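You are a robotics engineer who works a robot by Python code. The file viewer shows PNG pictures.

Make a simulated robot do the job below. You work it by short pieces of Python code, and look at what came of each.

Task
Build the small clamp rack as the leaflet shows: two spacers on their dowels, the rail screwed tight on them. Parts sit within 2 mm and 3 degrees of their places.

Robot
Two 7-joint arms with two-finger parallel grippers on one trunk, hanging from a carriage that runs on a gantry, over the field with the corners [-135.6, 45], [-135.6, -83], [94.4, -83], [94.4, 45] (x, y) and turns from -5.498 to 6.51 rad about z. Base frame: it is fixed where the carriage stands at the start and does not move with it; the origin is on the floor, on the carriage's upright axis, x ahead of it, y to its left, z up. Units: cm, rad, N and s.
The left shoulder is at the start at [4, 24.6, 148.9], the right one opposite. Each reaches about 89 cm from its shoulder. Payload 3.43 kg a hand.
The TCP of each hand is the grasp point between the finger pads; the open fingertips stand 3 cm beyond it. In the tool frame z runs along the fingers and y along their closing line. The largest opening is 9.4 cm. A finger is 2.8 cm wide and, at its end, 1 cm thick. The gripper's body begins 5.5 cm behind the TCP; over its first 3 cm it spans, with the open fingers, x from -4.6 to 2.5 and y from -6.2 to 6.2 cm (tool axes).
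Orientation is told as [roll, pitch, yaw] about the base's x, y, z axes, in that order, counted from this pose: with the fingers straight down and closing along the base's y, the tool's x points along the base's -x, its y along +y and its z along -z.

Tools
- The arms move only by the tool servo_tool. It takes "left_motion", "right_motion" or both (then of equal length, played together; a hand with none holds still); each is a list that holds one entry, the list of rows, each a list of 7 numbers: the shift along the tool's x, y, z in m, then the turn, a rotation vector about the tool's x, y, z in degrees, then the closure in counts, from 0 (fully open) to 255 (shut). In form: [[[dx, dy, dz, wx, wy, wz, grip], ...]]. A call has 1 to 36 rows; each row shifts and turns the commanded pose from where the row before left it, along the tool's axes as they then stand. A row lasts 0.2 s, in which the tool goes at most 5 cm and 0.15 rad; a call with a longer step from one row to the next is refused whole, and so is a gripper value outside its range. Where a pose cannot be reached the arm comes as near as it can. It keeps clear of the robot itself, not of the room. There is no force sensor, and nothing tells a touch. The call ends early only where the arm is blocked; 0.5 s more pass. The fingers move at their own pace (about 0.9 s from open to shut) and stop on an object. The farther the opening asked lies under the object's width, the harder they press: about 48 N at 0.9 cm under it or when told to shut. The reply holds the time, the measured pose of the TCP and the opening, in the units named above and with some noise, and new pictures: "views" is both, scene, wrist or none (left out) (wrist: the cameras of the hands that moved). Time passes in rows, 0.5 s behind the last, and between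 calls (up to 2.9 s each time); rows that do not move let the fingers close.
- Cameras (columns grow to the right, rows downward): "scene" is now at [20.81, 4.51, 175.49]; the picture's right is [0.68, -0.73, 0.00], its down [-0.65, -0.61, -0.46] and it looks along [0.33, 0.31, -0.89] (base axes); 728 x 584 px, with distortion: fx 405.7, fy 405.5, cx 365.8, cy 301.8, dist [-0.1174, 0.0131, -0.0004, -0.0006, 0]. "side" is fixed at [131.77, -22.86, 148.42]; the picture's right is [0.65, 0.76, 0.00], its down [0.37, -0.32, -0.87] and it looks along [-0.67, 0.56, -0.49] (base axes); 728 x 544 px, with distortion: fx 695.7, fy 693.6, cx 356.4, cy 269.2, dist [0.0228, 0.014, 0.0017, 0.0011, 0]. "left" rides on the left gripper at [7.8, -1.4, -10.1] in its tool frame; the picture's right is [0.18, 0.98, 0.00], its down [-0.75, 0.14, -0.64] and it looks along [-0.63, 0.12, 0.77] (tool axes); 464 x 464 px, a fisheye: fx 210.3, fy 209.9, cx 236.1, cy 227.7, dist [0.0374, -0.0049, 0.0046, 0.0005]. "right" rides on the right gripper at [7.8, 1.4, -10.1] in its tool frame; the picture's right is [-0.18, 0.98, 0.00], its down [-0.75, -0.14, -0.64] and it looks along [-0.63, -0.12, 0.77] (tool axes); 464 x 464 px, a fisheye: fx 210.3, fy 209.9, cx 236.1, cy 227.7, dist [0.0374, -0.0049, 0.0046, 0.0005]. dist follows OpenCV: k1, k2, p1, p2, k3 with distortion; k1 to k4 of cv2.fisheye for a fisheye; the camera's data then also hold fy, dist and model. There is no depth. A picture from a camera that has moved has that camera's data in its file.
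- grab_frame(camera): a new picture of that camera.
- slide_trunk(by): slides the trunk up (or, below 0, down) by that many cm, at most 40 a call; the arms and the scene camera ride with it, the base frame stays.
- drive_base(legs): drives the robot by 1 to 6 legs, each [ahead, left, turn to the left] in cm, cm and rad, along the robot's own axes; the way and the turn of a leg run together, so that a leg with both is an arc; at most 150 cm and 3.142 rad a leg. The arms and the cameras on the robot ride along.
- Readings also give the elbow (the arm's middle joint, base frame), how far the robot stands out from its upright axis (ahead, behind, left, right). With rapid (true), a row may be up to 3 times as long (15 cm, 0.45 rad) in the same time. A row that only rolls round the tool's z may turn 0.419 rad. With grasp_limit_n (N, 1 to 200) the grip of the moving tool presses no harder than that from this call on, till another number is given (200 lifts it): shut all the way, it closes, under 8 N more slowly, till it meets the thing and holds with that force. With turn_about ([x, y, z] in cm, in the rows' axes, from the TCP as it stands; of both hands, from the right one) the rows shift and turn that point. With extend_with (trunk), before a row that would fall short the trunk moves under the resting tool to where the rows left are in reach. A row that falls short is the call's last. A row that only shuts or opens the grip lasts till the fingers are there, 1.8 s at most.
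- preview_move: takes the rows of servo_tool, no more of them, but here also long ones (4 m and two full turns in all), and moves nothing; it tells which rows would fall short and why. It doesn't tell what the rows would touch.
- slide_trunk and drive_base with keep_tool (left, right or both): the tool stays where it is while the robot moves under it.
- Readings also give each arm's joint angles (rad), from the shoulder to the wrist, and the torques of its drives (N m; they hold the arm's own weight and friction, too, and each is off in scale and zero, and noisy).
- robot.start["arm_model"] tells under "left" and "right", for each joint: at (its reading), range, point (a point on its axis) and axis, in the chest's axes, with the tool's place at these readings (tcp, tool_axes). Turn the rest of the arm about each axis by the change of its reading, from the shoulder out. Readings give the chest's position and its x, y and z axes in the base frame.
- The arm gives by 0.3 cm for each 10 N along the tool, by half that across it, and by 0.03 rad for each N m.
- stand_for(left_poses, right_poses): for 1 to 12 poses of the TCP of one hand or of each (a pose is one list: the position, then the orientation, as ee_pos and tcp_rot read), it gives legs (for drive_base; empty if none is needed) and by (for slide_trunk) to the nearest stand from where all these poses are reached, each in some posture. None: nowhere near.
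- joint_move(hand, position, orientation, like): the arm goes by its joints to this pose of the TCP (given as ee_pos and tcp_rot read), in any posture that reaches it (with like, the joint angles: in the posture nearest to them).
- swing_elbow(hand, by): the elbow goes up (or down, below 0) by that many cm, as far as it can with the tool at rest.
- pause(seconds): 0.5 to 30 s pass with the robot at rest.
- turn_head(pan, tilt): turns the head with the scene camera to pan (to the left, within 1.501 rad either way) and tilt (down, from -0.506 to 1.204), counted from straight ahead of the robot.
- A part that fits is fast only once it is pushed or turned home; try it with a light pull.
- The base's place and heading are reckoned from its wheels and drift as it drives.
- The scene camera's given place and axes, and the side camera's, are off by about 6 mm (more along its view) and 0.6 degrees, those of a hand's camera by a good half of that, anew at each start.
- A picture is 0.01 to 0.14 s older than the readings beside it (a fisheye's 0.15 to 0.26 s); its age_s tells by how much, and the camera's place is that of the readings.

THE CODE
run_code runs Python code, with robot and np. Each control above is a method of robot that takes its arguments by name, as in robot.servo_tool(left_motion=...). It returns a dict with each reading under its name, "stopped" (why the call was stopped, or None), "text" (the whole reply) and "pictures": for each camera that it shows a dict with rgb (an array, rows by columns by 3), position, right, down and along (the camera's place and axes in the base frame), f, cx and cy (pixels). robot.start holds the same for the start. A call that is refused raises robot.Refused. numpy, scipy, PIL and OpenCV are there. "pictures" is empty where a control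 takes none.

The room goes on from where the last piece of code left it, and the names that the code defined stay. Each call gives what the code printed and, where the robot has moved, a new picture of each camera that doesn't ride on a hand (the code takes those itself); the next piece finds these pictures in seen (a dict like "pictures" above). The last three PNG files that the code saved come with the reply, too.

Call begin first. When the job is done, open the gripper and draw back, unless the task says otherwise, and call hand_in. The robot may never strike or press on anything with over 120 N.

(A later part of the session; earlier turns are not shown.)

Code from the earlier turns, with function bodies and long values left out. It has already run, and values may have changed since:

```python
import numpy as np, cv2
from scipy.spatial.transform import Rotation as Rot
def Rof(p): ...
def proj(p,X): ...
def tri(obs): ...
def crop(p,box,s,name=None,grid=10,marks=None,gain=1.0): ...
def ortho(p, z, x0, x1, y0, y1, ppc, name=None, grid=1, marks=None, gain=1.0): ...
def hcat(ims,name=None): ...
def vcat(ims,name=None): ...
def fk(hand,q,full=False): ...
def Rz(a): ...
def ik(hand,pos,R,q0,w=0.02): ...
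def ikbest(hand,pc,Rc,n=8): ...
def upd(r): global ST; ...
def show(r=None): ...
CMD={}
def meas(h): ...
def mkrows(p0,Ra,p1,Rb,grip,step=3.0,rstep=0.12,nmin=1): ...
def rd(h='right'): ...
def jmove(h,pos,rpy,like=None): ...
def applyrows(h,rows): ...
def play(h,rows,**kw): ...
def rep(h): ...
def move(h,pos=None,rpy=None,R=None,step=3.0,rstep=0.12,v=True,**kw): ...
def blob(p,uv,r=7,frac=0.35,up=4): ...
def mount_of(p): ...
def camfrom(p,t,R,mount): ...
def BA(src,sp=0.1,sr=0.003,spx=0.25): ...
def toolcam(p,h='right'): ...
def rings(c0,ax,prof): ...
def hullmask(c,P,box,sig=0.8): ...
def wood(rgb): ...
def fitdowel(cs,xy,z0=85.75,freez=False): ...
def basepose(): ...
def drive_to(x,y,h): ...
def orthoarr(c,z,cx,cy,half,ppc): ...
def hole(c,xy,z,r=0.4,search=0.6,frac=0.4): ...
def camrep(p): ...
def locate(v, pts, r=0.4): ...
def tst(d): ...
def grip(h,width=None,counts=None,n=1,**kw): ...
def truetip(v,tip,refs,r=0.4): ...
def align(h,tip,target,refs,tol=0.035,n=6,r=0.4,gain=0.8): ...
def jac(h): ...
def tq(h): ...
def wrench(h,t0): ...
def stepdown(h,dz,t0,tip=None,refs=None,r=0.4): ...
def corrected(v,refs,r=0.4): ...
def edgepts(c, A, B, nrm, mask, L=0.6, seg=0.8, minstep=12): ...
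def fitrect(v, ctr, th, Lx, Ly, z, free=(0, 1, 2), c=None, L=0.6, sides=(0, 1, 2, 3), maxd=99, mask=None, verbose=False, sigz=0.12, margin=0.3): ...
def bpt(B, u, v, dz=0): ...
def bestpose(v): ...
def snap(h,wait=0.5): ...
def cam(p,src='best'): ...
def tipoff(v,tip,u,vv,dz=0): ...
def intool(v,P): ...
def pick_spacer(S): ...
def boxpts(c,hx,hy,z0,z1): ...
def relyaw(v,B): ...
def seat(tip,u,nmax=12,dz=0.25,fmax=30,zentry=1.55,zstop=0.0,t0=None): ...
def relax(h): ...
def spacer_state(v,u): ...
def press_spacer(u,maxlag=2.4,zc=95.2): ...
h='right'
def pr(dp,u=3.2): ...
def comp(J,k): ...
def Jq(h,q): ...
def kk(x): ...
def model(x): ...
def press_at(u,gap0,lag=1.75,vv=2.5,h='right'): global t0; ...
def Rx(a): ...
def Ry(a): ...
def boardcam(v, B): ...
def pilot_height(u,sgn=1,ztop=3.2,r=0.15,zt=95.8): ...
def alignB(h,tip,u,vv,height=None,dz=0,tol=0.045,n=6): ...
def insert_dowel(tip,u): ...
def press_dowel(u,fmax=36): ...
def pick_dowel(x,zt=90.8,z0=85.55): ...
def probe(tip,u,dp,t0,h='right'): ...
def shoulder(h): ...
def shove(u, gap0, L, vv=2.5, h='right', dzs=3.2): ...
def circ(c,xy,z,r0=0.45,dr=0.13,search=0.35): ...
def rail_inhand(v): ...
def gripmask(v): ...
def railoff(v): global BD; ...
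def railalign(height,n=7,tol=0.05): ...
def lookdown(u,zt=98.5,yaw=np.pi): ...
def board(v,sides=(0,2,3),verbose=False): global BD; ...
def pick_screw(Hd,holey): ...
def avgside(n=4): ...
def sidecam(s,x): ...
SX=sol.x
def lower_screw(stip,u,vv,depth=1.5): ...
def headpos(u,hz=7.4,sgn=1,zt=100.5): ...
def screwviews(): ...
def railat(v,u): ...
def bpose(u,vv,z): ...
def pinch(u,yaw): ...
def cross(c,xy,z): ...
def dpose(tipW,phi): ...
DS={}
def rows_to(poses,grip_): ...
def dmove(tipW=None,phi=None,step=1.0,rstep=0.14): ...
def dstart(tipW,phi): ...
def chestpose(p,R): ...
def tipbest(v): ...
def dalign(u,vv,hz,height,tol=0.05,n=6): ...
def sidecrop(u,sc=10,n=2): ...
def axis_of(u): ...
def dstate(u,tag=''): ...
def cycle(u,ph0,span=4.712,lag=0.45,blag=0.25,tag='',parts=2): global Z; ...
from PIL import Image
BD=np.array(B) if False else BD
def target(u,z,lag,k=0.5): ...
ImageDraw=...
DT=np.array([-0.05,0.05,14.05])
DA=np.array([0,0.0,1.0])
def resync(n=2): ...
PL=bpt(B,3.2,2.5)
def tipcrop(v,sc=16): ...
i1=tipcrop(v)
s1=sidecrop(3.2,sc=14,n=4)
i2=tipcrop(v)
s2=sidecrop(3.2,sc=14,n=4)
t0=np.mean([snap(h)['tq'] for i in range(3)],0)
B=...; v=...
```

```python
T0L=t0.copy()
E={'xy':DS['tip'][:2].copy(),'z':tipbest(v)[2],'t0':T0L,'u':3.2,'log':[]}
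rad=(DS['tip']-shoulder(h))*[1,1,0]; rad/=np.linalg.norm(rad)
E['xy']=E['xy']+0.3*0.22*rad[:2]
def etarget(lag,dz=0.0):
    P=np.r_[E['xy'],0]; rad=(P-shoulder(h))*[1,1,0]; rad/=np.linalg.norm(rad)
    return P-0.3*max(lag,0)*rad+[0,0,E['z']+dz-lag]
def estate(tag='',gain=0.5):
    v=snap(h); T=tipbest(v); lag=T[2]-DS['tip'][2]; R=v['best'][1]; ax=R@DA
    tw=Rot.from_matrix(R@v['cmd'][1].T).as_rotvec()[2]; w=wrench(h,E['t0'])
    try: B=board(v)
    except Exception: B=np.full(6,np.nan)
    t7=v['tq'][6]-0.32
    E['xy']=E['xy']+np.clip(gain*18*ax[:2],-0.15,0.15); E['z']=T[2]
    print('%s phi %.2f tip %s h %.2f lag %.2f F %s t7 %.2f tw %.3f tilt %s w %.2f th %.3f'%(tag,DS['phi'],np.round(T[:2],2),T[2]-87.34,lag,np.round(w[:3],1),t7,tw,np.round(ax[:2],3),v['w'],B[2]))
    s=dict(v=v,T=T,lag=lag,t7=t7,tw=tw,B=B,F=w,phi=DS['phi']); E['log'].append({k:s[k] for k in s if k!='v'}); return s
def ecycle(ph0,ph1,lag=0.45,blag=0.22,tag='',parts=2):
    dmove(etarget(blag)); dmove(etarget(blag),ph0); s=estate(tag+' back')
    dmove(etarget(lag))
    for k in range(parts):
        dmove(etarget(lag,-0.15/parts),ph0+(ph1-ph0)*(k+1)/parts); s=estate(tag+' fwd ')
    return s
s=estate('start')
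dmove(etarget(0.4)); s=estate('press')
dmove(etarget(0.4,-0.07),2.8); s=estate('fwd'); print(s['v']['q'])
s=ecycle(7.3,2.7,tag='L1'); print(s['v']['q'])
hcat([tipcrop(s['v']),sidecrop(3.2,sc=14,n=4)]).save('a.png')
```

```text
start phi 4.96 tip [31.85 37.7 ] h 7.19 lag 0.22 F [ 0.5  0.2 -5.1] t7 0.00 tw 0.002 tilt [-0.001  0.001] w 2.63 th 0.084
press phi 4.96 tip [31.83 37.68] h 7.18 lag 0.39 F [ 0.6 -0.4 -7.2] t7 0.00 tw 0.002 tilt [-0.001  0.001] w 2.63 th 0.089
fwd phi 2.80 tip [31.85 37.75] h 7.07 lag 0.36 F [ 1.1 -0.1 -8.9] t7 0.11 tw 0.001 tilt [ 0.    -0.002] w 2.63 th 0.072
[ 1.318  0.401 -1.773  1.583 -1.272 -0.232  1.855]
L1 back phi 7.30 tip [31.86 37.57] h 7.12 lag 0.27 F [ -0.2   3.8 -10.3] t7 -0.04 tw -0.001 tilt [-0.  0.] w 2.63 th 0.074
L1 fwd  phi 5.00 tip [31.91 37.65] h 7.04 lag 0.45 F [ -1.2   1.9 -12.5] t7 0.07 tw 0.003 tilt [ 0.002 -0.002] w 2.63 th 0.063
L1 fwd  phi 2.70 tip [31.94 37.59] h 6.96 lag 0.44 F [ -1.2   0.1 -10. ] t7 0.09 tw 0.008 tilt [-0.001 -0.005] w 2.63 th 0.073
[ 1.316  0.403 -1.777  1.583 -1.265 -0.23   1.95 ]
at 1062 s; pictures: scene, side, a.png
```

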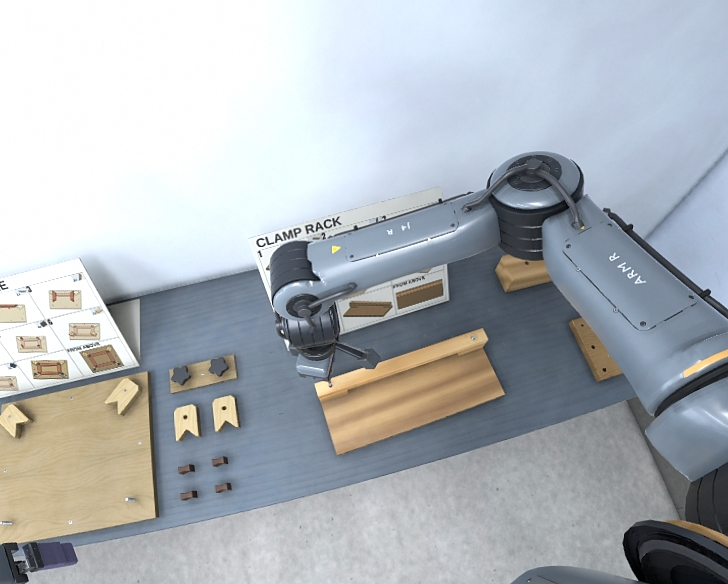

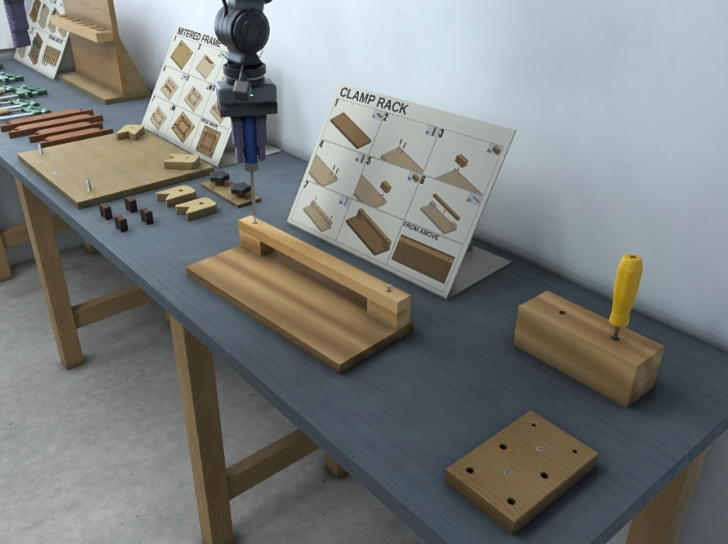

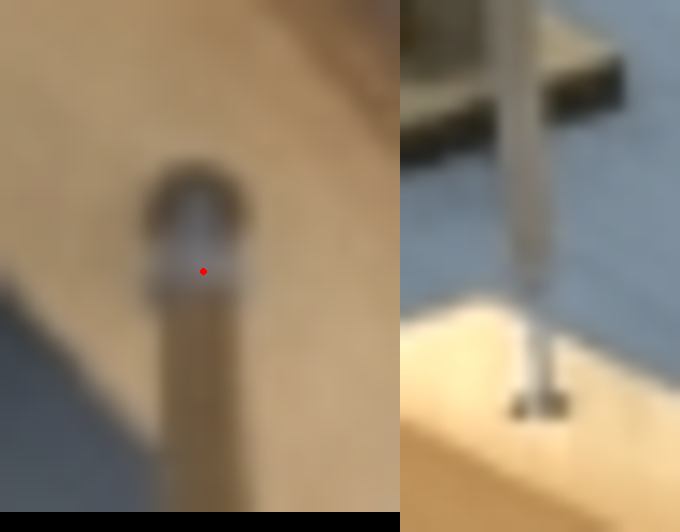

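```python
print(robot.start['arm_model']['right'].keys() if isinstance(robot.start['arm_model']['right'],dict) else '')
am=robot.start['arm_model']['right']
try: print([j['range'] for j in am['joints']])
except Exception as e: print(am)
for i in range(5):
    s=ecycle(7.3,2.3,tag='L%d'%(i+2))
print(s['v']['q'])
hcat([tipcrop(s['v']),sidecrop(3.2,sc=14,n=4)]).save('a.png')
```

```text
dict_keys(['at', 'range', 'point', 'axis', 'slides', 'tcp', 'tool_axes'])
{'at': [0.49916, -0.18902, -0.4475, 1.37462, 0.1775, -1.9073, 0.31241], 'range': [[-1.15192, 2.96706], [-0.40143, 2.56563], [-2.56563, 2.56563], [0.03491, 2.51327], [-1.46608, 1.46608], [-2.00713, 2.00713], [-3.00197, 3.00197]], 'point': [[4.0, -17.32, 0.0], [4.0, -24.62, 0.0], [8.78, -22.71, -8.76], [22.28, -16.92, -27.64], [46.75, -3.77, -21.39], [53.77, -1.5, -18.81], [53.77, -1.5, -24.31]], 'axis': [[0.0, -1.0, 0.0], [-0.878, 0.0, -0.4786], [0.4701, 0.1879, -0.8624], [0.461, -0.8855, 0.0583], [0.3145, 0.1015, -0.9438], [0.3072, -0.9516, 0.0], [0.0002, 0.0001, -1.0]], 'slides': [False, False, False, False, False, False, False], 'tcp': [53.77, -1.5, -37.81], 'tool_axes': [[-1.0, 0.0001, -0.0002], [0.0001, 1.0, 0.0001], [0.0002, 0.0001, -1.0]]}
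L2 back phi 7.30 tip [31.94 37.66] h 6.94 lag 0.20 F [-1.8  5.5 -8.7] t7 -0.02 tw 0.008 tilt [0.003 0.002] w 2.63 th 0.074
L2 fwd  phi 4.80 tip [31.95 37.63] h 6.92 lag 0.50 F [ 0.6 -1.4 -6.3] t7 0.08 tw 0.013 tilt [0.007 0.   ] w 2.63 th 0.073
L2 fwd  phi 2.30 tip [31.89 37.54] h 6.79 lag 0.39 F [ 0.8 -0.8 -5.6] t7 0.08 tw 0.012 tilt [-0.002 -0.003] w 2.63 th 0.072
L3 back phi 7.30 tip [31.9  37.52] h 6.74 lag 0.17 F [-1.5  4.8 -5.7] t7 0.05 tw 0.002 tilt [ 0.001 -0.001] w 2.63 th 0.072
L3 fwd  phi 4.80 tip [31.96 37.53] h 6.73 lag 0.51 F [-1.1 -0.2 -5. ] t7 0.09 tw 0.012 tilt [ 0.003 -0.   ] w 2.63 th 0.071
L3 fwd  phi 2.30 tip [31.99 37.47] h 6.71 lag 0.51 F [ 1.8 -0.8 -4.6] t7 0.14 tw 0.004 tilt [0.001 0.   ] w 2.63 th 0.069
L4 back phi 7.30 tip [32.01 37.63] h 6.84 lag 0.35 F [-2.1  6.9 -4.7] t7 0.00 tw 0.001 tilt [-0.001 -0.002] w 2.63 th 0.071
L4 fwd  phi 4.80 tip [31.93 37.59] h 6.83 lag 0.52 F [-0.8 -1.2 -3.9] t7 0.01 tw -0.001 tilt [ 0.    -0.001] w 2.63 th 0.075
L4 fwd  phi 2.30 tip [31.9  37.65] h 6.76 lag 0.45 F [ 1.7 -0.9 -0. ] t7 -0.02 tw 0.002 tilt [-0.001 -0.   ] w 2.63 th 0.073
L5 back phi 7.30 tip [31.93 37.53] h 6.91 lag 0.37 F [-2.1  3.9 -3.3] t7 0.07 tw 0.001 tilt [0.    0.001] w 2.63 th 0.072
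L5 fwd  phi 4.80 tip [31.96 37.58] h 6.86 lag 0.47 F [-0.8 -0.6  0.3] t7 -0.03 tw 0.001 tilt [-0.     0.002] w 2.63 th 0.071
L5 fwd  phi 2.30 tip [31.93 37.64] h 6.88 lag 0.55 F [ 2.7 -1.9  0.4] t7 -0.01 tw 0.003 tilt [-0.001  0.   ] w 2.63 th 0.070
L6 back phi 7.30 tip [31.89 37.61] h 7.27 lag 0.61 F [-1.5  4.4 -3.8] t7 0.07 tw 0.002 tilt [-0.001  0.001] w 2.63 th 0.072
L6 fwd  phi 4.80 tip [31.82 37.64] h 7.36 lag 0.61 F [ 0.3 -1.2  0.7] t7 -0.03 tw 0.001 tilt [-0.002 -0.001] w 2.63 th 0.069
L6 fwd  phi 2.30 tip [31.97 37.6 ] h 7.28 lag 0.45 F [ 1.2 -0.3 -0. ] t7 -0.06 tw 0.002 tilt [-0.001  0.001] w 2.63 th 0.073
[ 1.354  0.401 -1.82   1.606 -1.243 -0.211  2.381]
at 1152 s; pictures: scene, side, a.png
```

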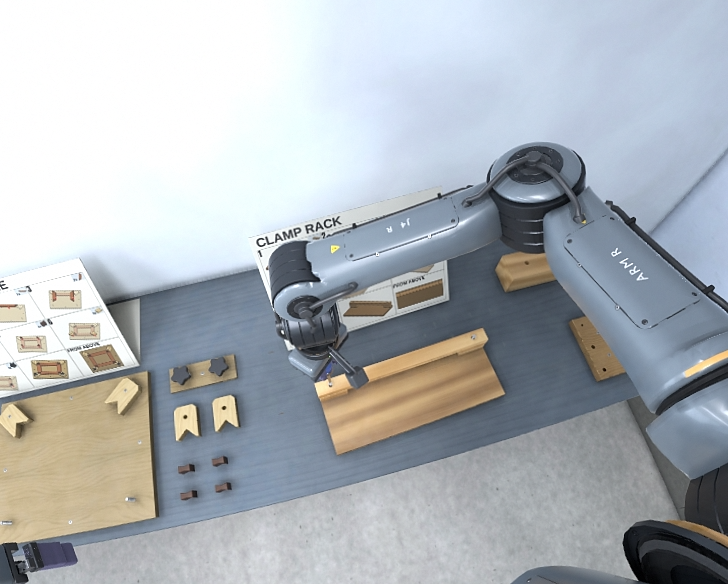

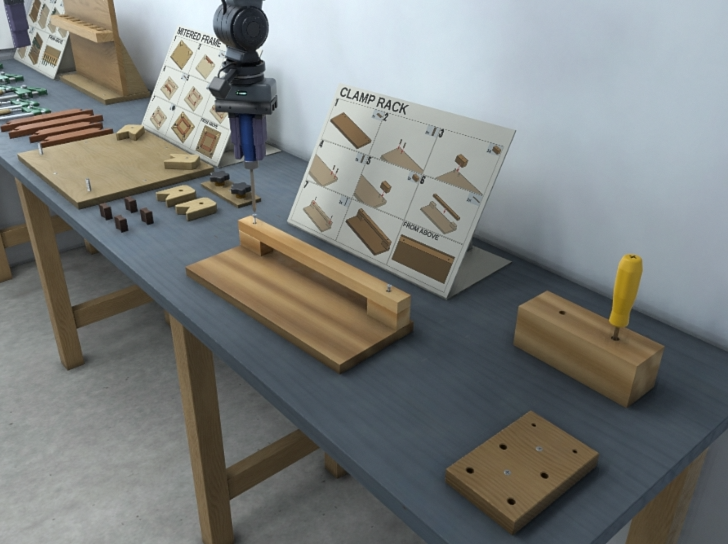

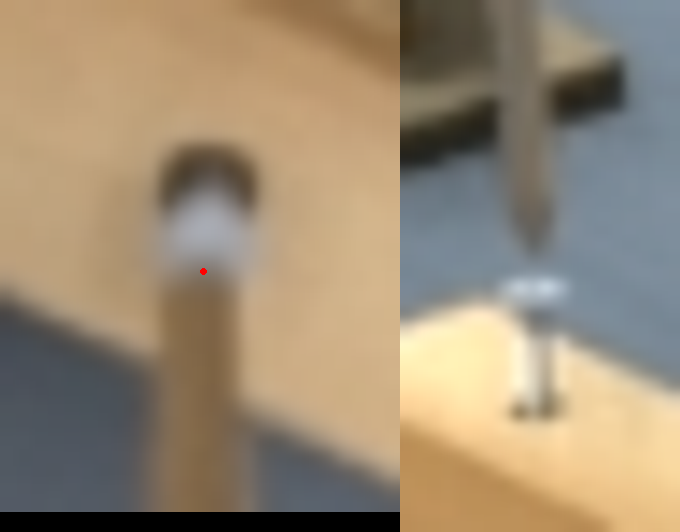

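```python
resync()
v,d=dalign(3.17,2.51,7.02,0.25)
i1=tipcrop(v)
FZ0={7.3:-3.55,4.8:0.5,2.3:0.1}
def fz(w,phi):
    k=min(FZ0,key=lambda p:abs(p-phi)); return -(w[2]-FZ0[k])
for i in range(8):
    dmove(DS['tip']-[0,0,0.15]); v=snap(h); d,B=tipoff(v,DT,3.18,2.5,0); w=wrench(h,T0L); T=tipbest(v)
    print(i,d,'lag %.2f'%(T[2]-DS['tip'][2]),np.round(w,2),np.round((v['best'][1]@DA)[:2],3))
    if fz(w,DS['phi'])>4: break
hcat([i1,tipcrop(v),sidecrop(3.2,sc=14,n=4)]).save('a.png')
```

```text
resync [-0.004  0.094  0.449] [0.001 0.001 0.002]
  off [0.027 0.004 0.26 ]
0 [-0.019  0.016  7.174] lag 0.04 [ 1.63 -0.95  0.18  0.16  0.37  0.01] [-0.     0.001]
1 [0.005 0.009 7.093] lag 0.11 [ 0.92 -0.48  0.67  0.05  0.19 -0.  ] [-0.001  0.001]
2 [0.016 0.01  6.928] lag 0.10 [ 0.99 -1.    0.7   0.21  0.33  0.01] [-0.     0.001]
3 [-0.063 -0.021  6.712] lag 0.03 [ 1.33 -0.9  -0.38  0.27  0.29 -0.04] [-0.001  0.   ]
4 [-0.055 -0.025  6.694] lag 0.16 [ 1.17 -1.29 -1.68  0.24  0.2  -0.06] [-0.002  0.001]
5 [-0.051 -0.015  6.645] lag 0.27 [ 2.2  -1.31 -4.1   0.42  0.47 -0.14] [-0.001 -0.   ]
at 1160 s; pictures: scene, side, a.png
```

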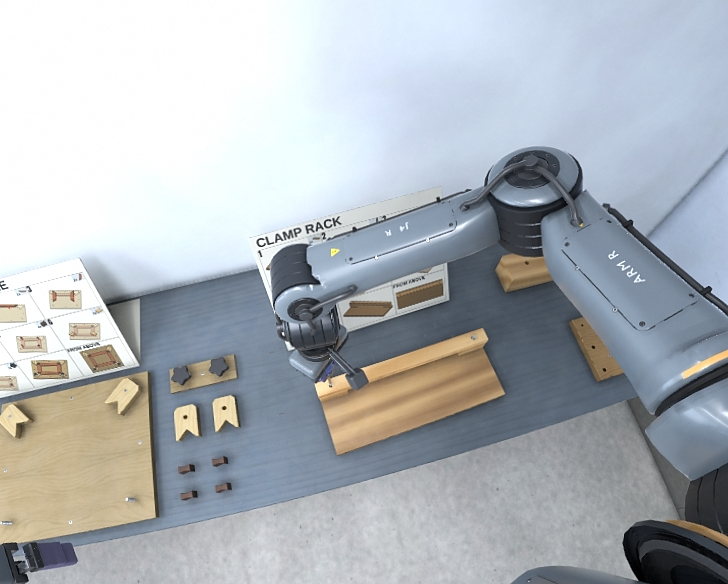

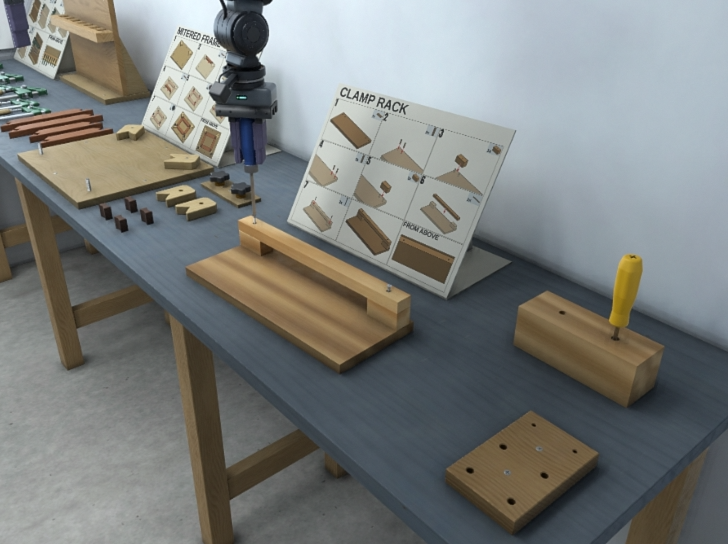

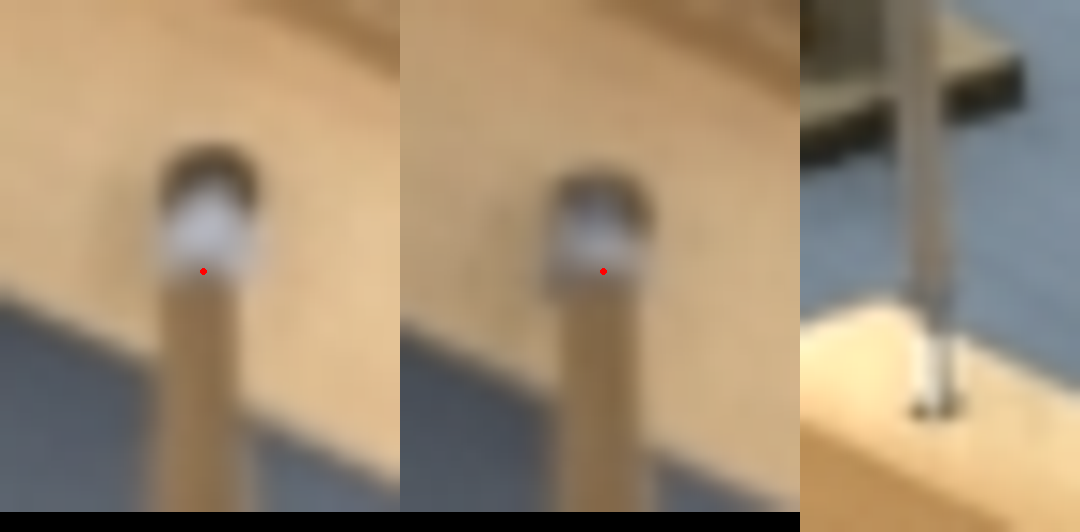

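```python
KZ=0.042
def erad():
    P=np.r_[E['xy'],0]; rad=(P-shoulder(h))*[1,1,0]; return rad/np.linalg.norm(rad)
def etarget(F,dz=0.0):
    return np.r_[E['xy'],0]-0.3*KZ*F*erad()+[0,0,E['z0']+dz-KZ*F]
def estate(tag='',gain=0.4):
    v=snap(h); T=tipbest(v); lag=T[2]-DS['tip'][2]; R=v['best'][1]; ax=R@DA
    tw=Rot.from_matrix(R@v['cmd'][1].T).as_rotvec()[2]; w=wrench(h,E['t0']); F=fz(w,DS['phi'])
    try: B=board(v)
    except Exception: B=np.full(6,np.nan)
    t7=v['tq'][6]-0.32
    E['xy']=E['xy']+np.clip(gain*18*ax[:2],-0.12,0.12)
    z0=DS['tip'][2]+KZ*F; E['z0']=z0
    print('%s phi %.2f tip %s h %.2f lag %.2f F %.1f t7 %.2f tw %.3f tilt %s w %.2f th %.3f'%(tag,DS['phi'],np.round(T[:2],2),T[2]-87.34,lag,F,t7,tw,np.round(ax[:2],3),v['w'],B[2]))
    s=dict(v=v,T=T,lag=lag,t7=t7,tw=tw,B=B,F=F,phi=DS['phi']); E['log'].append({k:s[k] for k in s if k!='v'}); return s
def ecycle(ph0,ph1,F=11,Fb=7,tag='',parts=2):
    dmove(etarget(Fb),ph0); s=estate(tag+' back')
    if s['F']<1.5: raise RuntimeError('bit unloaded')
    dmove(etarget(F))
    for k in range(parts):
        dmove(etarget(F,-0.16/parts),ph0+(ph1-ph0)*(k+1)/parts); s=estate(tag+' fwd ')
        if s['F']<2: raise RuntimeError('bit unloaded')
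    return s
E['xy']=DS['tip'][:2]+0.3*0.2*erad()[:2]
s=estate('start'); dmove(etarget(8)); s=estate('press')
for i in range(3):
    s=ecycle(7.3,2.3,tag='L%d'%(i+7))
hcat([tipcrop(s['v']),sidecrop(3.2,sc=14,n=4)]).save('a.png')
```

```text
start phi 2.30 tip [31.88 37.65] h 6.64 lag 0.26 F 5.1 t7 0.16 tw 0.002 tilt [-0.001 -0.   ] w 2.63 th 0.071
press phi 2.30 tip [31.88 37.65] h 6.64 lag 0.38 F 5.0 t7 0.12 tw 0.002 tilt [-0.001 -0.   ] w 2.63 th 0.072
L7 back phi 7.30 tip [31.92 37.69] h 6.56 lag 0.38 F 7.4 t7 0.02 tw 0.008 tilt [0.006 0.002] w 2.63 th 0.073
L7 fwd  phi 4.80 tip [31.99 37.59] h 6.55 lag 0.61 F 11.1 t7 0.10 tw 0.010 tilt [ 0.003 -0.005] w 2.63 th 0.068
L7 fwd  phi 2.30 tip [31.9  37.58] h 6.44 lag 0.57 F 6.9 t7 0.14 tw 0.013 tilt [-0.003  0.   ] w 2.63 th 0.074
L8 back phi 7.30 tip [31.96 37.6 ] h 6.43 lag 0.57 F 9.4 t7 0.04 tw 0.002 tilt [0.002 0.003] w 2.63 th 0.072
L8 fwd  phi 4.80 tip [32.   37.56] h 6.45 lag 0.74 F 8.1 t7 0.26 tw 0.014 tilt [ 0.004 -0.004] w 2.63 th 0.071
L8 fwd  phi 2.30 tip [31.93 37.61] h 6.27 lag 0.75 F 13.9 t7 0.10 tw 0.015 tilt [-0.001  0.001] w 2.63 th 0.073
L9 back phi 7.30 tip [31.98 37.59] h 6.25 lag 0.45 F 1.9 t7 0.03 tw -0.000 tilt [-0.001  0.001] w 2.63 th 0.072
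L9 fwd  phi 4.80 tip [31.94 37.46] h 6.15 lag 0.81 F 7.4 t7 0.17 tw 0.011 tilt [ 0.007 -0.002] w 2.63 th 0.072
L9 fwd  phi 2.30 tip [31.93 37.49] h 6.16 lag 1.05 F 8.6 t7 0.31 tw 0.010 tilt [ 0.002 -0.01 ] w 2.63 th 0.074
at 1213 s; pictures: scene, side, a.png
```

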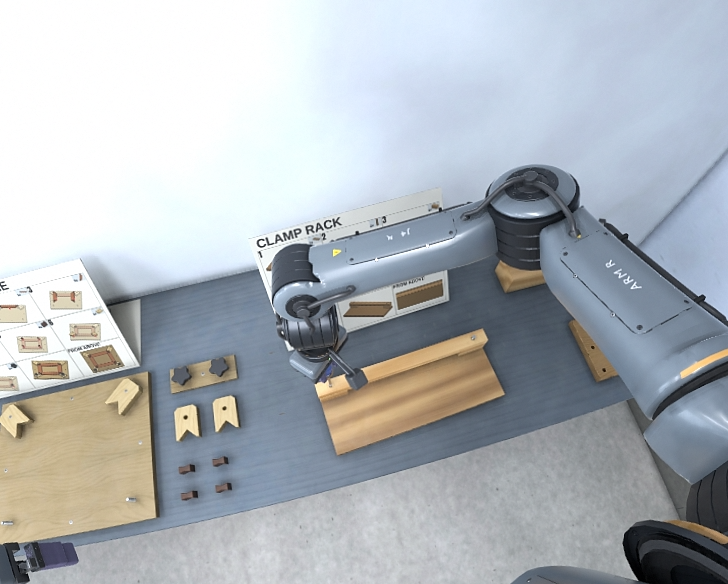

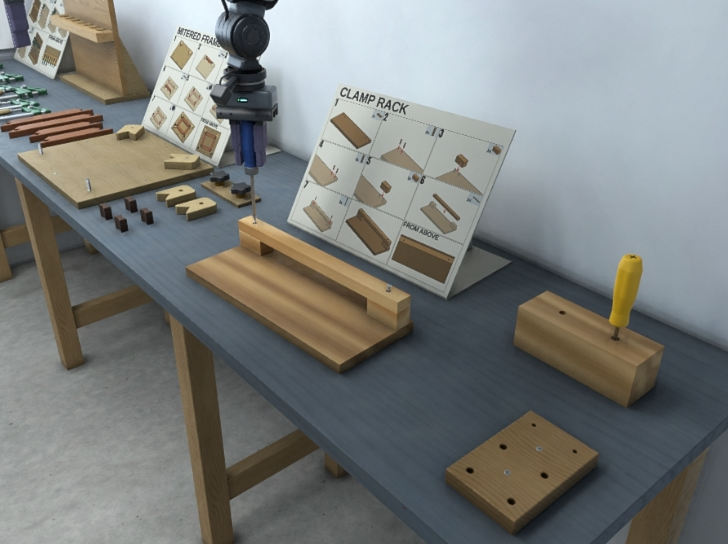

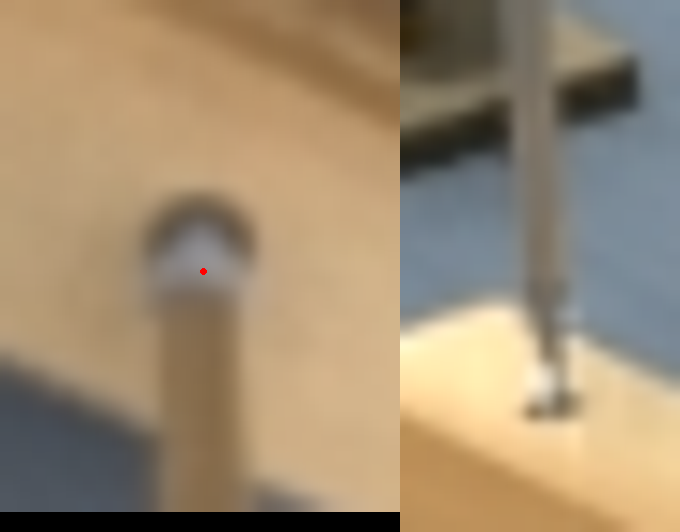

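```python
for i in range(4):
    s=ecycle(7.3,2.3,F=14,Fb=10,tag='L%d'%(i+10))
print(s['v']['q'])
hcat([tipcrop(s['v']),sidecrop(3.2,sc=14,n=4)]).save('a.png')
```

```text
L10 back phi 7.30 tip [31.9  37.63] h 6.13 lag 1.08 F 14.8 t7 0.06 tw 0.003 tilt [0.    0.001] w 2.63 th 0.071
L10 fwd  phi 4.80 tip [31.9  37.61] h 6.11 lag 1.11 F 8.4 t7 0.14 tw 0.010 tilt [0.004 0.003] w 2.63 th 0.080
L10 fwd  phi 2.30 tip [31.91 37.66] h 6.02 lag 1.33 F 14.8 t7 0.04 tw 0.009 tilt [-0.003 -0.006] w 2.63 th 0.070
L11 back phi 7.30 tip [31.93 37.63] h 6.02 lag 1.13 F 7.9 t7 0.00 tw 0.008 tilt [-0.002  0.006] w 2.63 th 0.073
L11 fwd  phi 4.80 tip [31.92 37.53] h 6.08 lag 1.53 F 12.8 t7 0.15 tw 0.014 tilt [0.002 0.001] w 2.63 th 0.079
L11 fwd  phi 2.30 tip [31.85 37.6 ] h 5.83 lag 1.41 F 13.5 t7 0.06 tw 0.012 tilt [-0.001 -0.004] w 2.63 th 0.073
L12 back phi 7.30 tip [31.9  37.64] h 5.88 lag 1.31 F 15.3 t7 -0.01 tw 0.007 tilt [0.002 0.005] w 2.63 th 0.074
L12 fwd  phi 4.80 tip [32.01 37.51] h 5.83 lag 1.29 F 13.0 t7 0.19 tw 0.018 tilt [ 0.004 -0.003] w 2.67 th 0.082
L12 fwd  phi 2.30 tip [31.83 37.59] h 5.77 lag 1.35 F 15.7 t7 0.33 tw 0.019 tilt [ 0.004 -0.004] w 2.67 th 0.074
L13 back phi 7.30 tip [31.87 37.68] h 5.77 lag 1.11 F 8.5 t7 0.01 tw 0.006 tilt [-0.004  0.004] w 2.67 th 0.074
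L13 fwd  phi 4.80 tip [31.92 37.63] h 5.70 lag 1.36 F 9.9 t7 0.16 tw 0.018 tilt [0.007 0.002] w 2.67 th 0.076
L13 fwd  phi 2.30 tip [31.9  37.61] h 5.65 lag 1.55 F 12.1 t7 0.34 tw 0.015 tilt [-0.005 -0.004] w 2.67 th 0.075
[ 1.251  0.407 -1.726  1.553 -1.278 -0.283  2.302]
at 1283 s; pictures: scene, side, a.png
```

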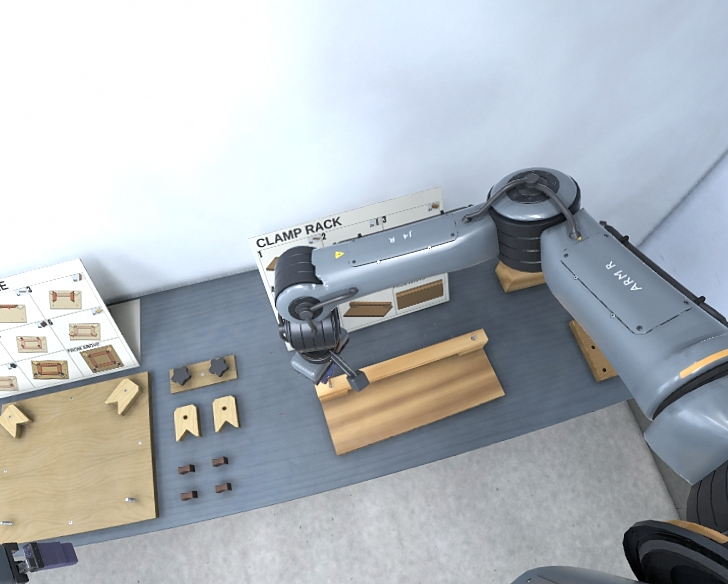

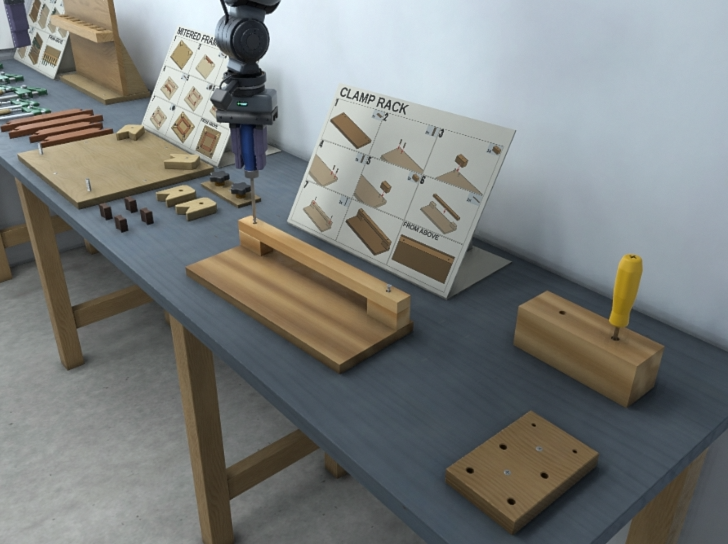

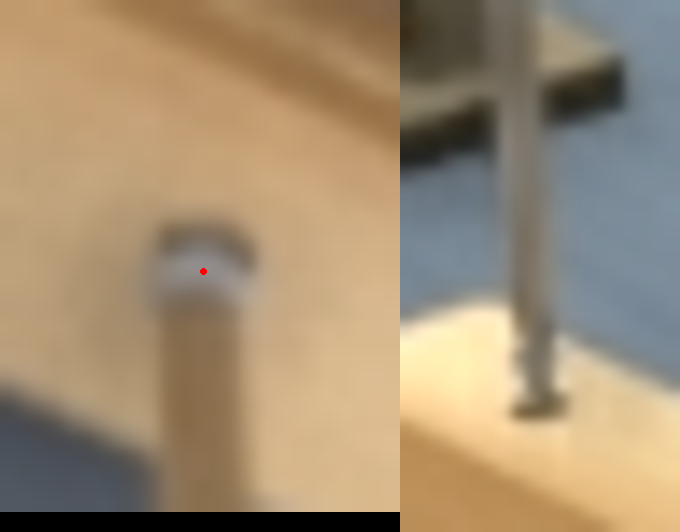

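```python
for i in range(3):
    s=ecycle(7.3,2.3,F=15,Fb=10,tag='L%d'%(i+14))
hcat([tipcrop(s['v']),sidecrop(3.2,sc=14,n=4)]).save('a.png')
```

```text
L14 back phi 7.30 tip [31.91 37.71] h 5.60 lag 1.42 F 14.5 t7 0.01 tw 0.011 tilt [-0.005 -0.001] w 2.67 th 0.075
L14 fwd  phi 4.80 tip [32.01 37.51] h 5.59 lag 1.51 F 13.0 t7 0.19 tw 0.016 tilt [ 0.005 -0.001] w 2.67 th 0.081
L14 fwd  phi 2.30 tip [31.9  37.54] h 5.49 lag 1.56 F 14.4 t7 0.35 tw 0.018 tilt [ 0.    -0.002] w 2.67 th 0.074
L15 back phi 7.30 tip [31.97 37.61] h 5.50 lag 1.40 F 9.1 t7 0.05 tw 0.002 tilt [-0.001  0.003] w 2.67 th 0.071
L15 fwd  phi 4.80 tip [31.97 37.59] h 5.38 lag 1.60 F 10.8 t7 0.20 tw 0.023 tilt [0.006 0.003] w 2.67 th 0.070
L15 fwd  phi 2.30 tip [31.88 37.58] h 5.31 lag 1.79 F 12.5 t7 0.46 tw 0.017 tilt [-0.002 -0.002] w 2.67 th 0.072
L16 back phi 7.30 tip [31.88 37.65] h 5.38 lag 1.75 F 13.9 t7 0.04 tw 0.003 tilt [-0.001  0.001] w 2.67 th 0.070
L16 fwd  phi 4.80 tip [31.97 37.62] h 5.16 lag 1.66 F 12.0 t7 0.28 tw 0.016 tilt [0.003 0.003] w 2.67 th 0.067
L16 fwd  phi 2.30 tip [31.9  37.55] h 5.15 lag 1.86 F 16.4 t7 0.52 tw 0.022 tilt [ 0.001 -0.005] w 2.67 th 0.075
at 1335 s; pictures: scene, side, a.png
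```

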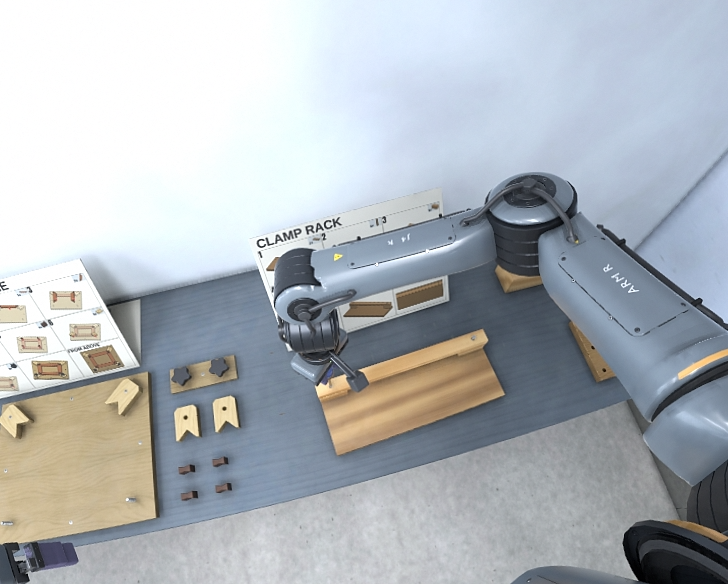

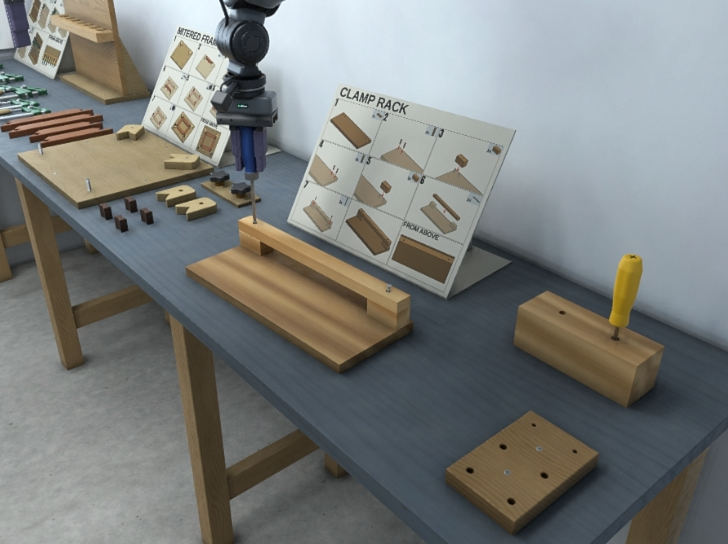

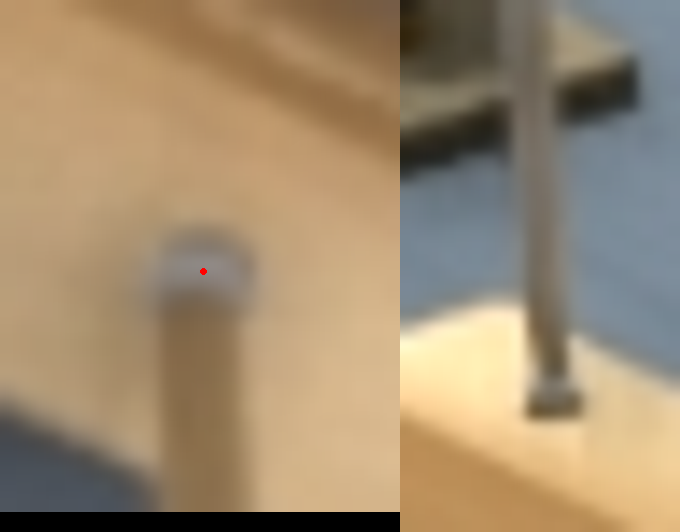

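```python
import cv2
def fz(w,phi):
    ks=sorted(FZ0); return -(w[2]-np.interp(phi,ks,[FZ0[k] for k in ks]))
def gray(s): return cv2.cvtColor(s['rgb'],cv2.COLOR_RGB2GRAY).astype(np.float32)
def sideref():
    s=avgside(3); cs=sidecam(s,SX); g=gray(s)
    pts=[proj(cs,bpt(BD,u,16,0))[0] for u in (0,40)]
    return dict(g=g,pts=[(int(round(p[0])),int(round(p[1]))) for p in pts])
def sideshift(ref,s=None):
    g=gray(s if s is not None else avgside(1)); out=[]
    for x,y in ref['pts']:
        T=ref['g'][y-12:y+13,x-12:x+13]; r=cv2.matchTemplate(g[y-30:y+31,x-30:x+31],T,cv2.TM_CCOEFF_NORMED)
        j,i=np.unravel_index(r.argmax(),r.shape); i=min(max(i,1),r.shape[1]-2); j=min(max(j,1),r.shape[0]-2)
        sub=lambda a,b,c:0.5*(a-c)/(a-2*b+c)
        out+=[i-18+sub(*r[j,i-1:i+2]),j-18+sub(*r[j-1:j+2,i])]
    return np.round(out,1)
REF=sideref(); print(REF['pts'])
def fine(ph1,F,step=1.0,tmax=0.85,twmax=0.036,adv=0.03,tw0=0.003):
    s=None
    while DS['phi']>ph1+1e-6:
        f=max(ph1,DS['phi']-step)
        dmove(etarget(F,-adv*(DS['phi']-f)),f,rstep=0.1); s=estate('fine'); sh=sideshift(REF); print('     board px',sh)
        if s['t7']>tmax or s['tw']-tw0>twmax or np.abs(sh).max()>2 or s['F']<3: print('stop'); s['stop']=True; break
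    return s
dmove(etarget(10),7.3); s=estate('back'); dmove(etarget(20))
s=fine(2.3,20)
hcat([tipcrop(s['v']),sidecrop(3.2,sc=14,n=4)]).save('a.png')
```

```text
[(185, 266), (340, 364)]
back phi 7.30 tip [31.94 37.57] h 5.24 lag 1.67 F 9.3 t7 0.03 tw 0.002 tilt [-0.003  0.007] w 2.67 th 0.073
fine phi 6.30 tip [31.92 37.64] h 5.15 lag 2.06 F 17.0 t7 0.21 tw 0.015 tilt [-0.003  0.004] w 2.67 th 0.074
     board px [-0.  0. -0. -0.]
fine phi 5.30 tip [31.95 37.56] h 5.18 lag 2.25 F 21.7 t7 0.20 tw 0.017 tilt [ 0.007 -0.002] w 2.67 th 0.074
     board px [-0.  0.  0. -0.]
fine phi 4.30 tip [31.98 37.53] h 5.12 lag 2.15 F 21.3 t7 0.23 tw 0.019 tilt [ 0.003 -0.002] w 2.67 th 0.073
     board px [-0.  0. -0.  0.]
fine phi 3.30 tip [31.98 37.53] h 5.05 lag 2.06 F 20.5 t7 0.45 tw 0.021 tilt [-0.004 -0.002] w 2.67 th 0.070
     board px [-0.  0. -0. -0.]
fine phi 2.30 tip [31.96 37.58] h 5.14 lag 2.16 F 18.7 t7 0.42 tw 0.023 tilt [ 0. -0.] w 2.67 th 0.074
     board px [-0.  0. -0. -0.]
at 1358 s; pictures: scene, side, a.png
```

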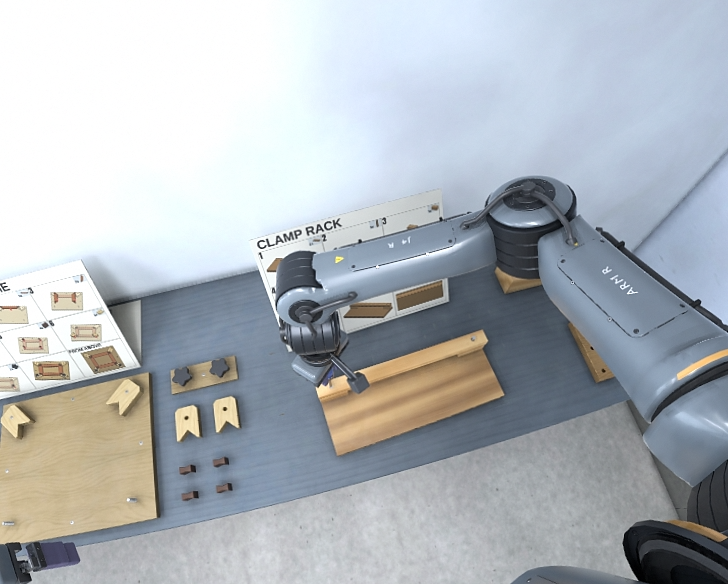

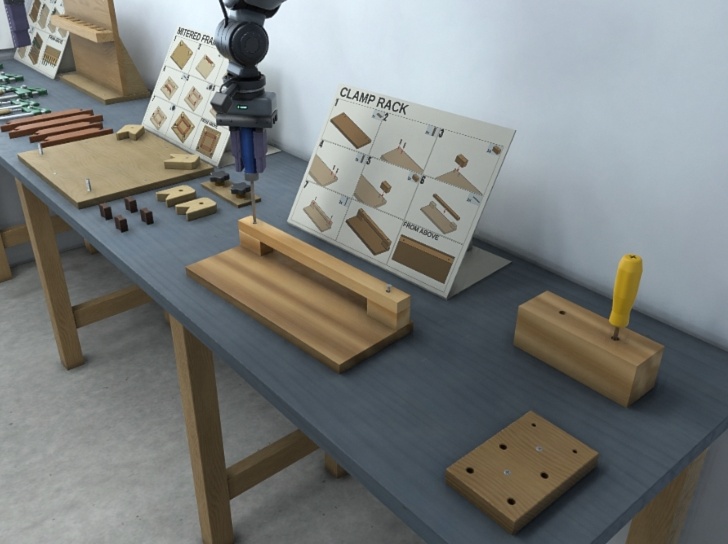

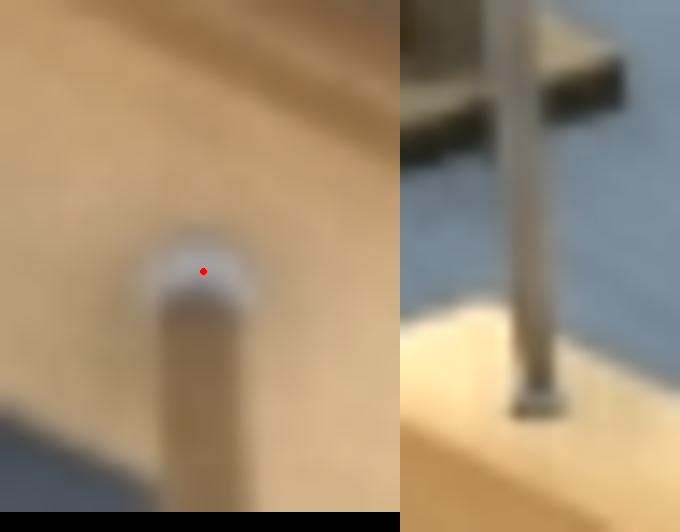

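```python
dmove(etarget(10),7.3); s=estate('back'); dmove(etarget(22))
s=fine(2.3,22,step=0.7)
hcat([tipcrop(s['v']),sidecrop(3.2,sc=14,n=4)]).save('a.png')
```

```text
back phi 7.30 tip [31.99 37.61] h 5.03 lag 1.68 F 12.2 t7 -0.02 tw 0.007 tilt [0.004 0.002] w 2.67 th 0.073
fine phi 6.60 tip [32.04 37.66] h 5.03 lag 2.11 F 19.7 t7 0.42 tw 0.024 tilt [-0.     0.005] w 2.67 th 0.070
     board px [-0.   0.  -0.1 -0. ]
fine phi 5.90 tip [32.07 37.6 ] h 4.99 lag 2.19 F 22.1 t7 0.39 tw 0.019 tilt [-0.004 -0.004] w 2.67 th 0.070
     board px [-0.  0. -0. -0.]
fine phi 5.20 tip [31.99 37.53] h 4.98 lag 2.20 F 20.2 t7 0.47 tw 0.027 tilt [-0.004 -0.004] w 2.67 th 0.117
     board px [-0.  0. -0. -0.]
fine phi 4.50 tip [31.96 37.53] h 4.97 lag 2.29 F 22.7 t7 0.47 tw 0.026 tilt [-0.002 -0.001] w 2.67 th 0.073
     board px [-0.  0. -0. -0.]
fine phi 3.80 tip [31.94 37.52] h 4.90 lag 2.21 F 20.6 t7 0.32 tw 0.022 tilt [0.002 0.   ] w 2.70 th 0.069
     board px [-0.   0.  -0.1 -0. ]
fine phi 3.10 tip [31.93 37.62] h 4.96 lag 2.34 F 20.6 t7 0.56 tw 0.026 tilt [-0.005 -0.003] w 2.70 th 0.071
     board px [-0.   0.  -0.1 -0. ]
fine phi 2.40 tip [31.89 37.68] h 5.00 lag 2.47 F 24.6 t7 0.54 tw 0.028 tilt [-0.004 -0.   ] w 2.66 th 0.073
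     board px [-0.   0.  -0.1 -0. ]
fine phi 2.30 tip [31.95 37.72] h 4.93 lag 2.29 F 21.0 t7 0.48 tw 0.028 tilt [0.003 0.004] w 2.66 th 0.073
     board px [-0.   0.  -0.1 -0. ]
at 1385 s; pictures: scene, side, a.png
```

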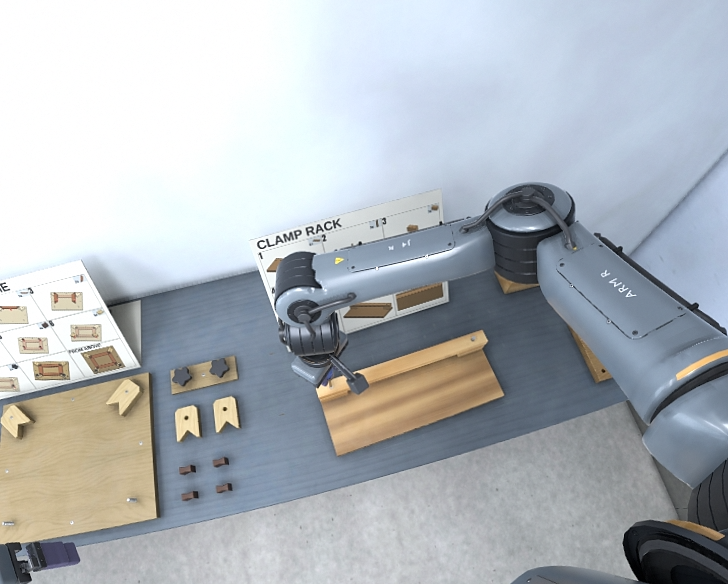

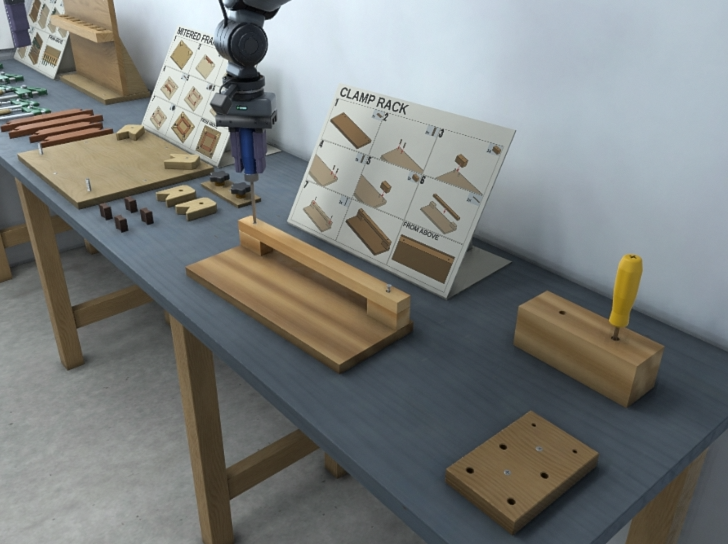

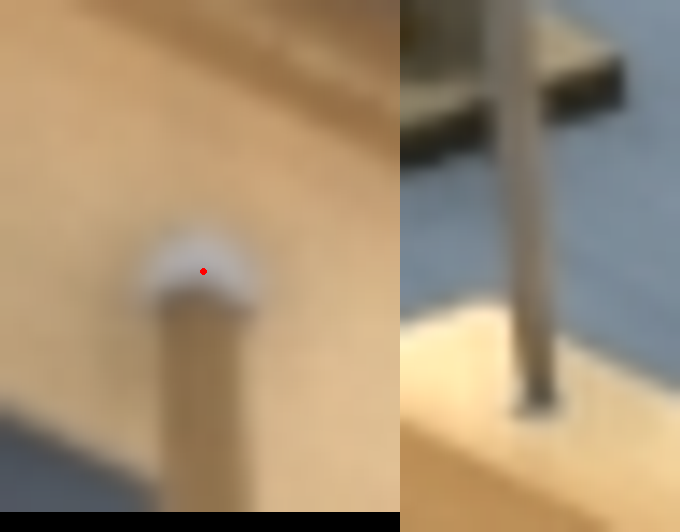

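```python
def hcrop(v): 
    a=v['rgb'][160:270,205:275].astype(float); a=np.clip((a/255)**0.6*300,0,255).astype(np.uint8)
    return Image.fromarray(a).resize((70*5,110*5),Image.BICUBIC)
H=[hcrop(s['v'])]
dmove(etarget(10),7.3); s=estate('back'); dmove(etarget(22)); H.append(hcrop(s['v']))
for k in range(4):
    s=fine(DS['phi']-0.5,22,step=0.5,adv=0.02)
    if k%2: H.append(hcrop(s['v']))
    if s.get('stop'): break
hcat(H).save('b.png')
hcat([tipcrop(s['v']),sidecrop(3.2,sc=14,n=4)]).save('a.png')
```

```text
back phi 7.30 tip [31.8  37.61] h 5.00 lag 1.90 F 18.2 t7 -0.03 tw 0.013 tilt [ 0.002 -0.004] w 2.66 th 0.074
fine phi 6.80 tip [31.93 37.69] h 5.01 lag 2.07 F 19.9 t7 0.35 tw 0.029 tilt [-0.004  0.002] w 2.66 th 0.072
     board px [ 0.  -0.  -0.1 -0. ]
fine phi 6.30 tip [31.86 37.53] h 4.91 lag 2.07 F 20.6 t7 0.43 tw 0.029 tilt [0.004 0.001] w 2.66 th 0.071
     board px [ 0.  -0.  -0.1 -0. ]
fine phi 5.80 tip [31.96 37.7 ] h 4.91 lag 2.14 F 22.0 t7 0.52 tw 0.031 tilt [0.004 0.002] w 2.66 th 0.071
     board px [ 0.  -0.  -0.1 -0. ]
fine phi 5.30 tip [31.95 37.63] h 4.88 lag 2.12 F 19.8 t7 0.44 tw 0.026 tilt [ 0.006 -0.003] w 2.70 th 0.073
     board px [ 0.  -0.  -0.1 -0. ]
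at 1402 s; pictures: scene, side, b.png, a.png
```

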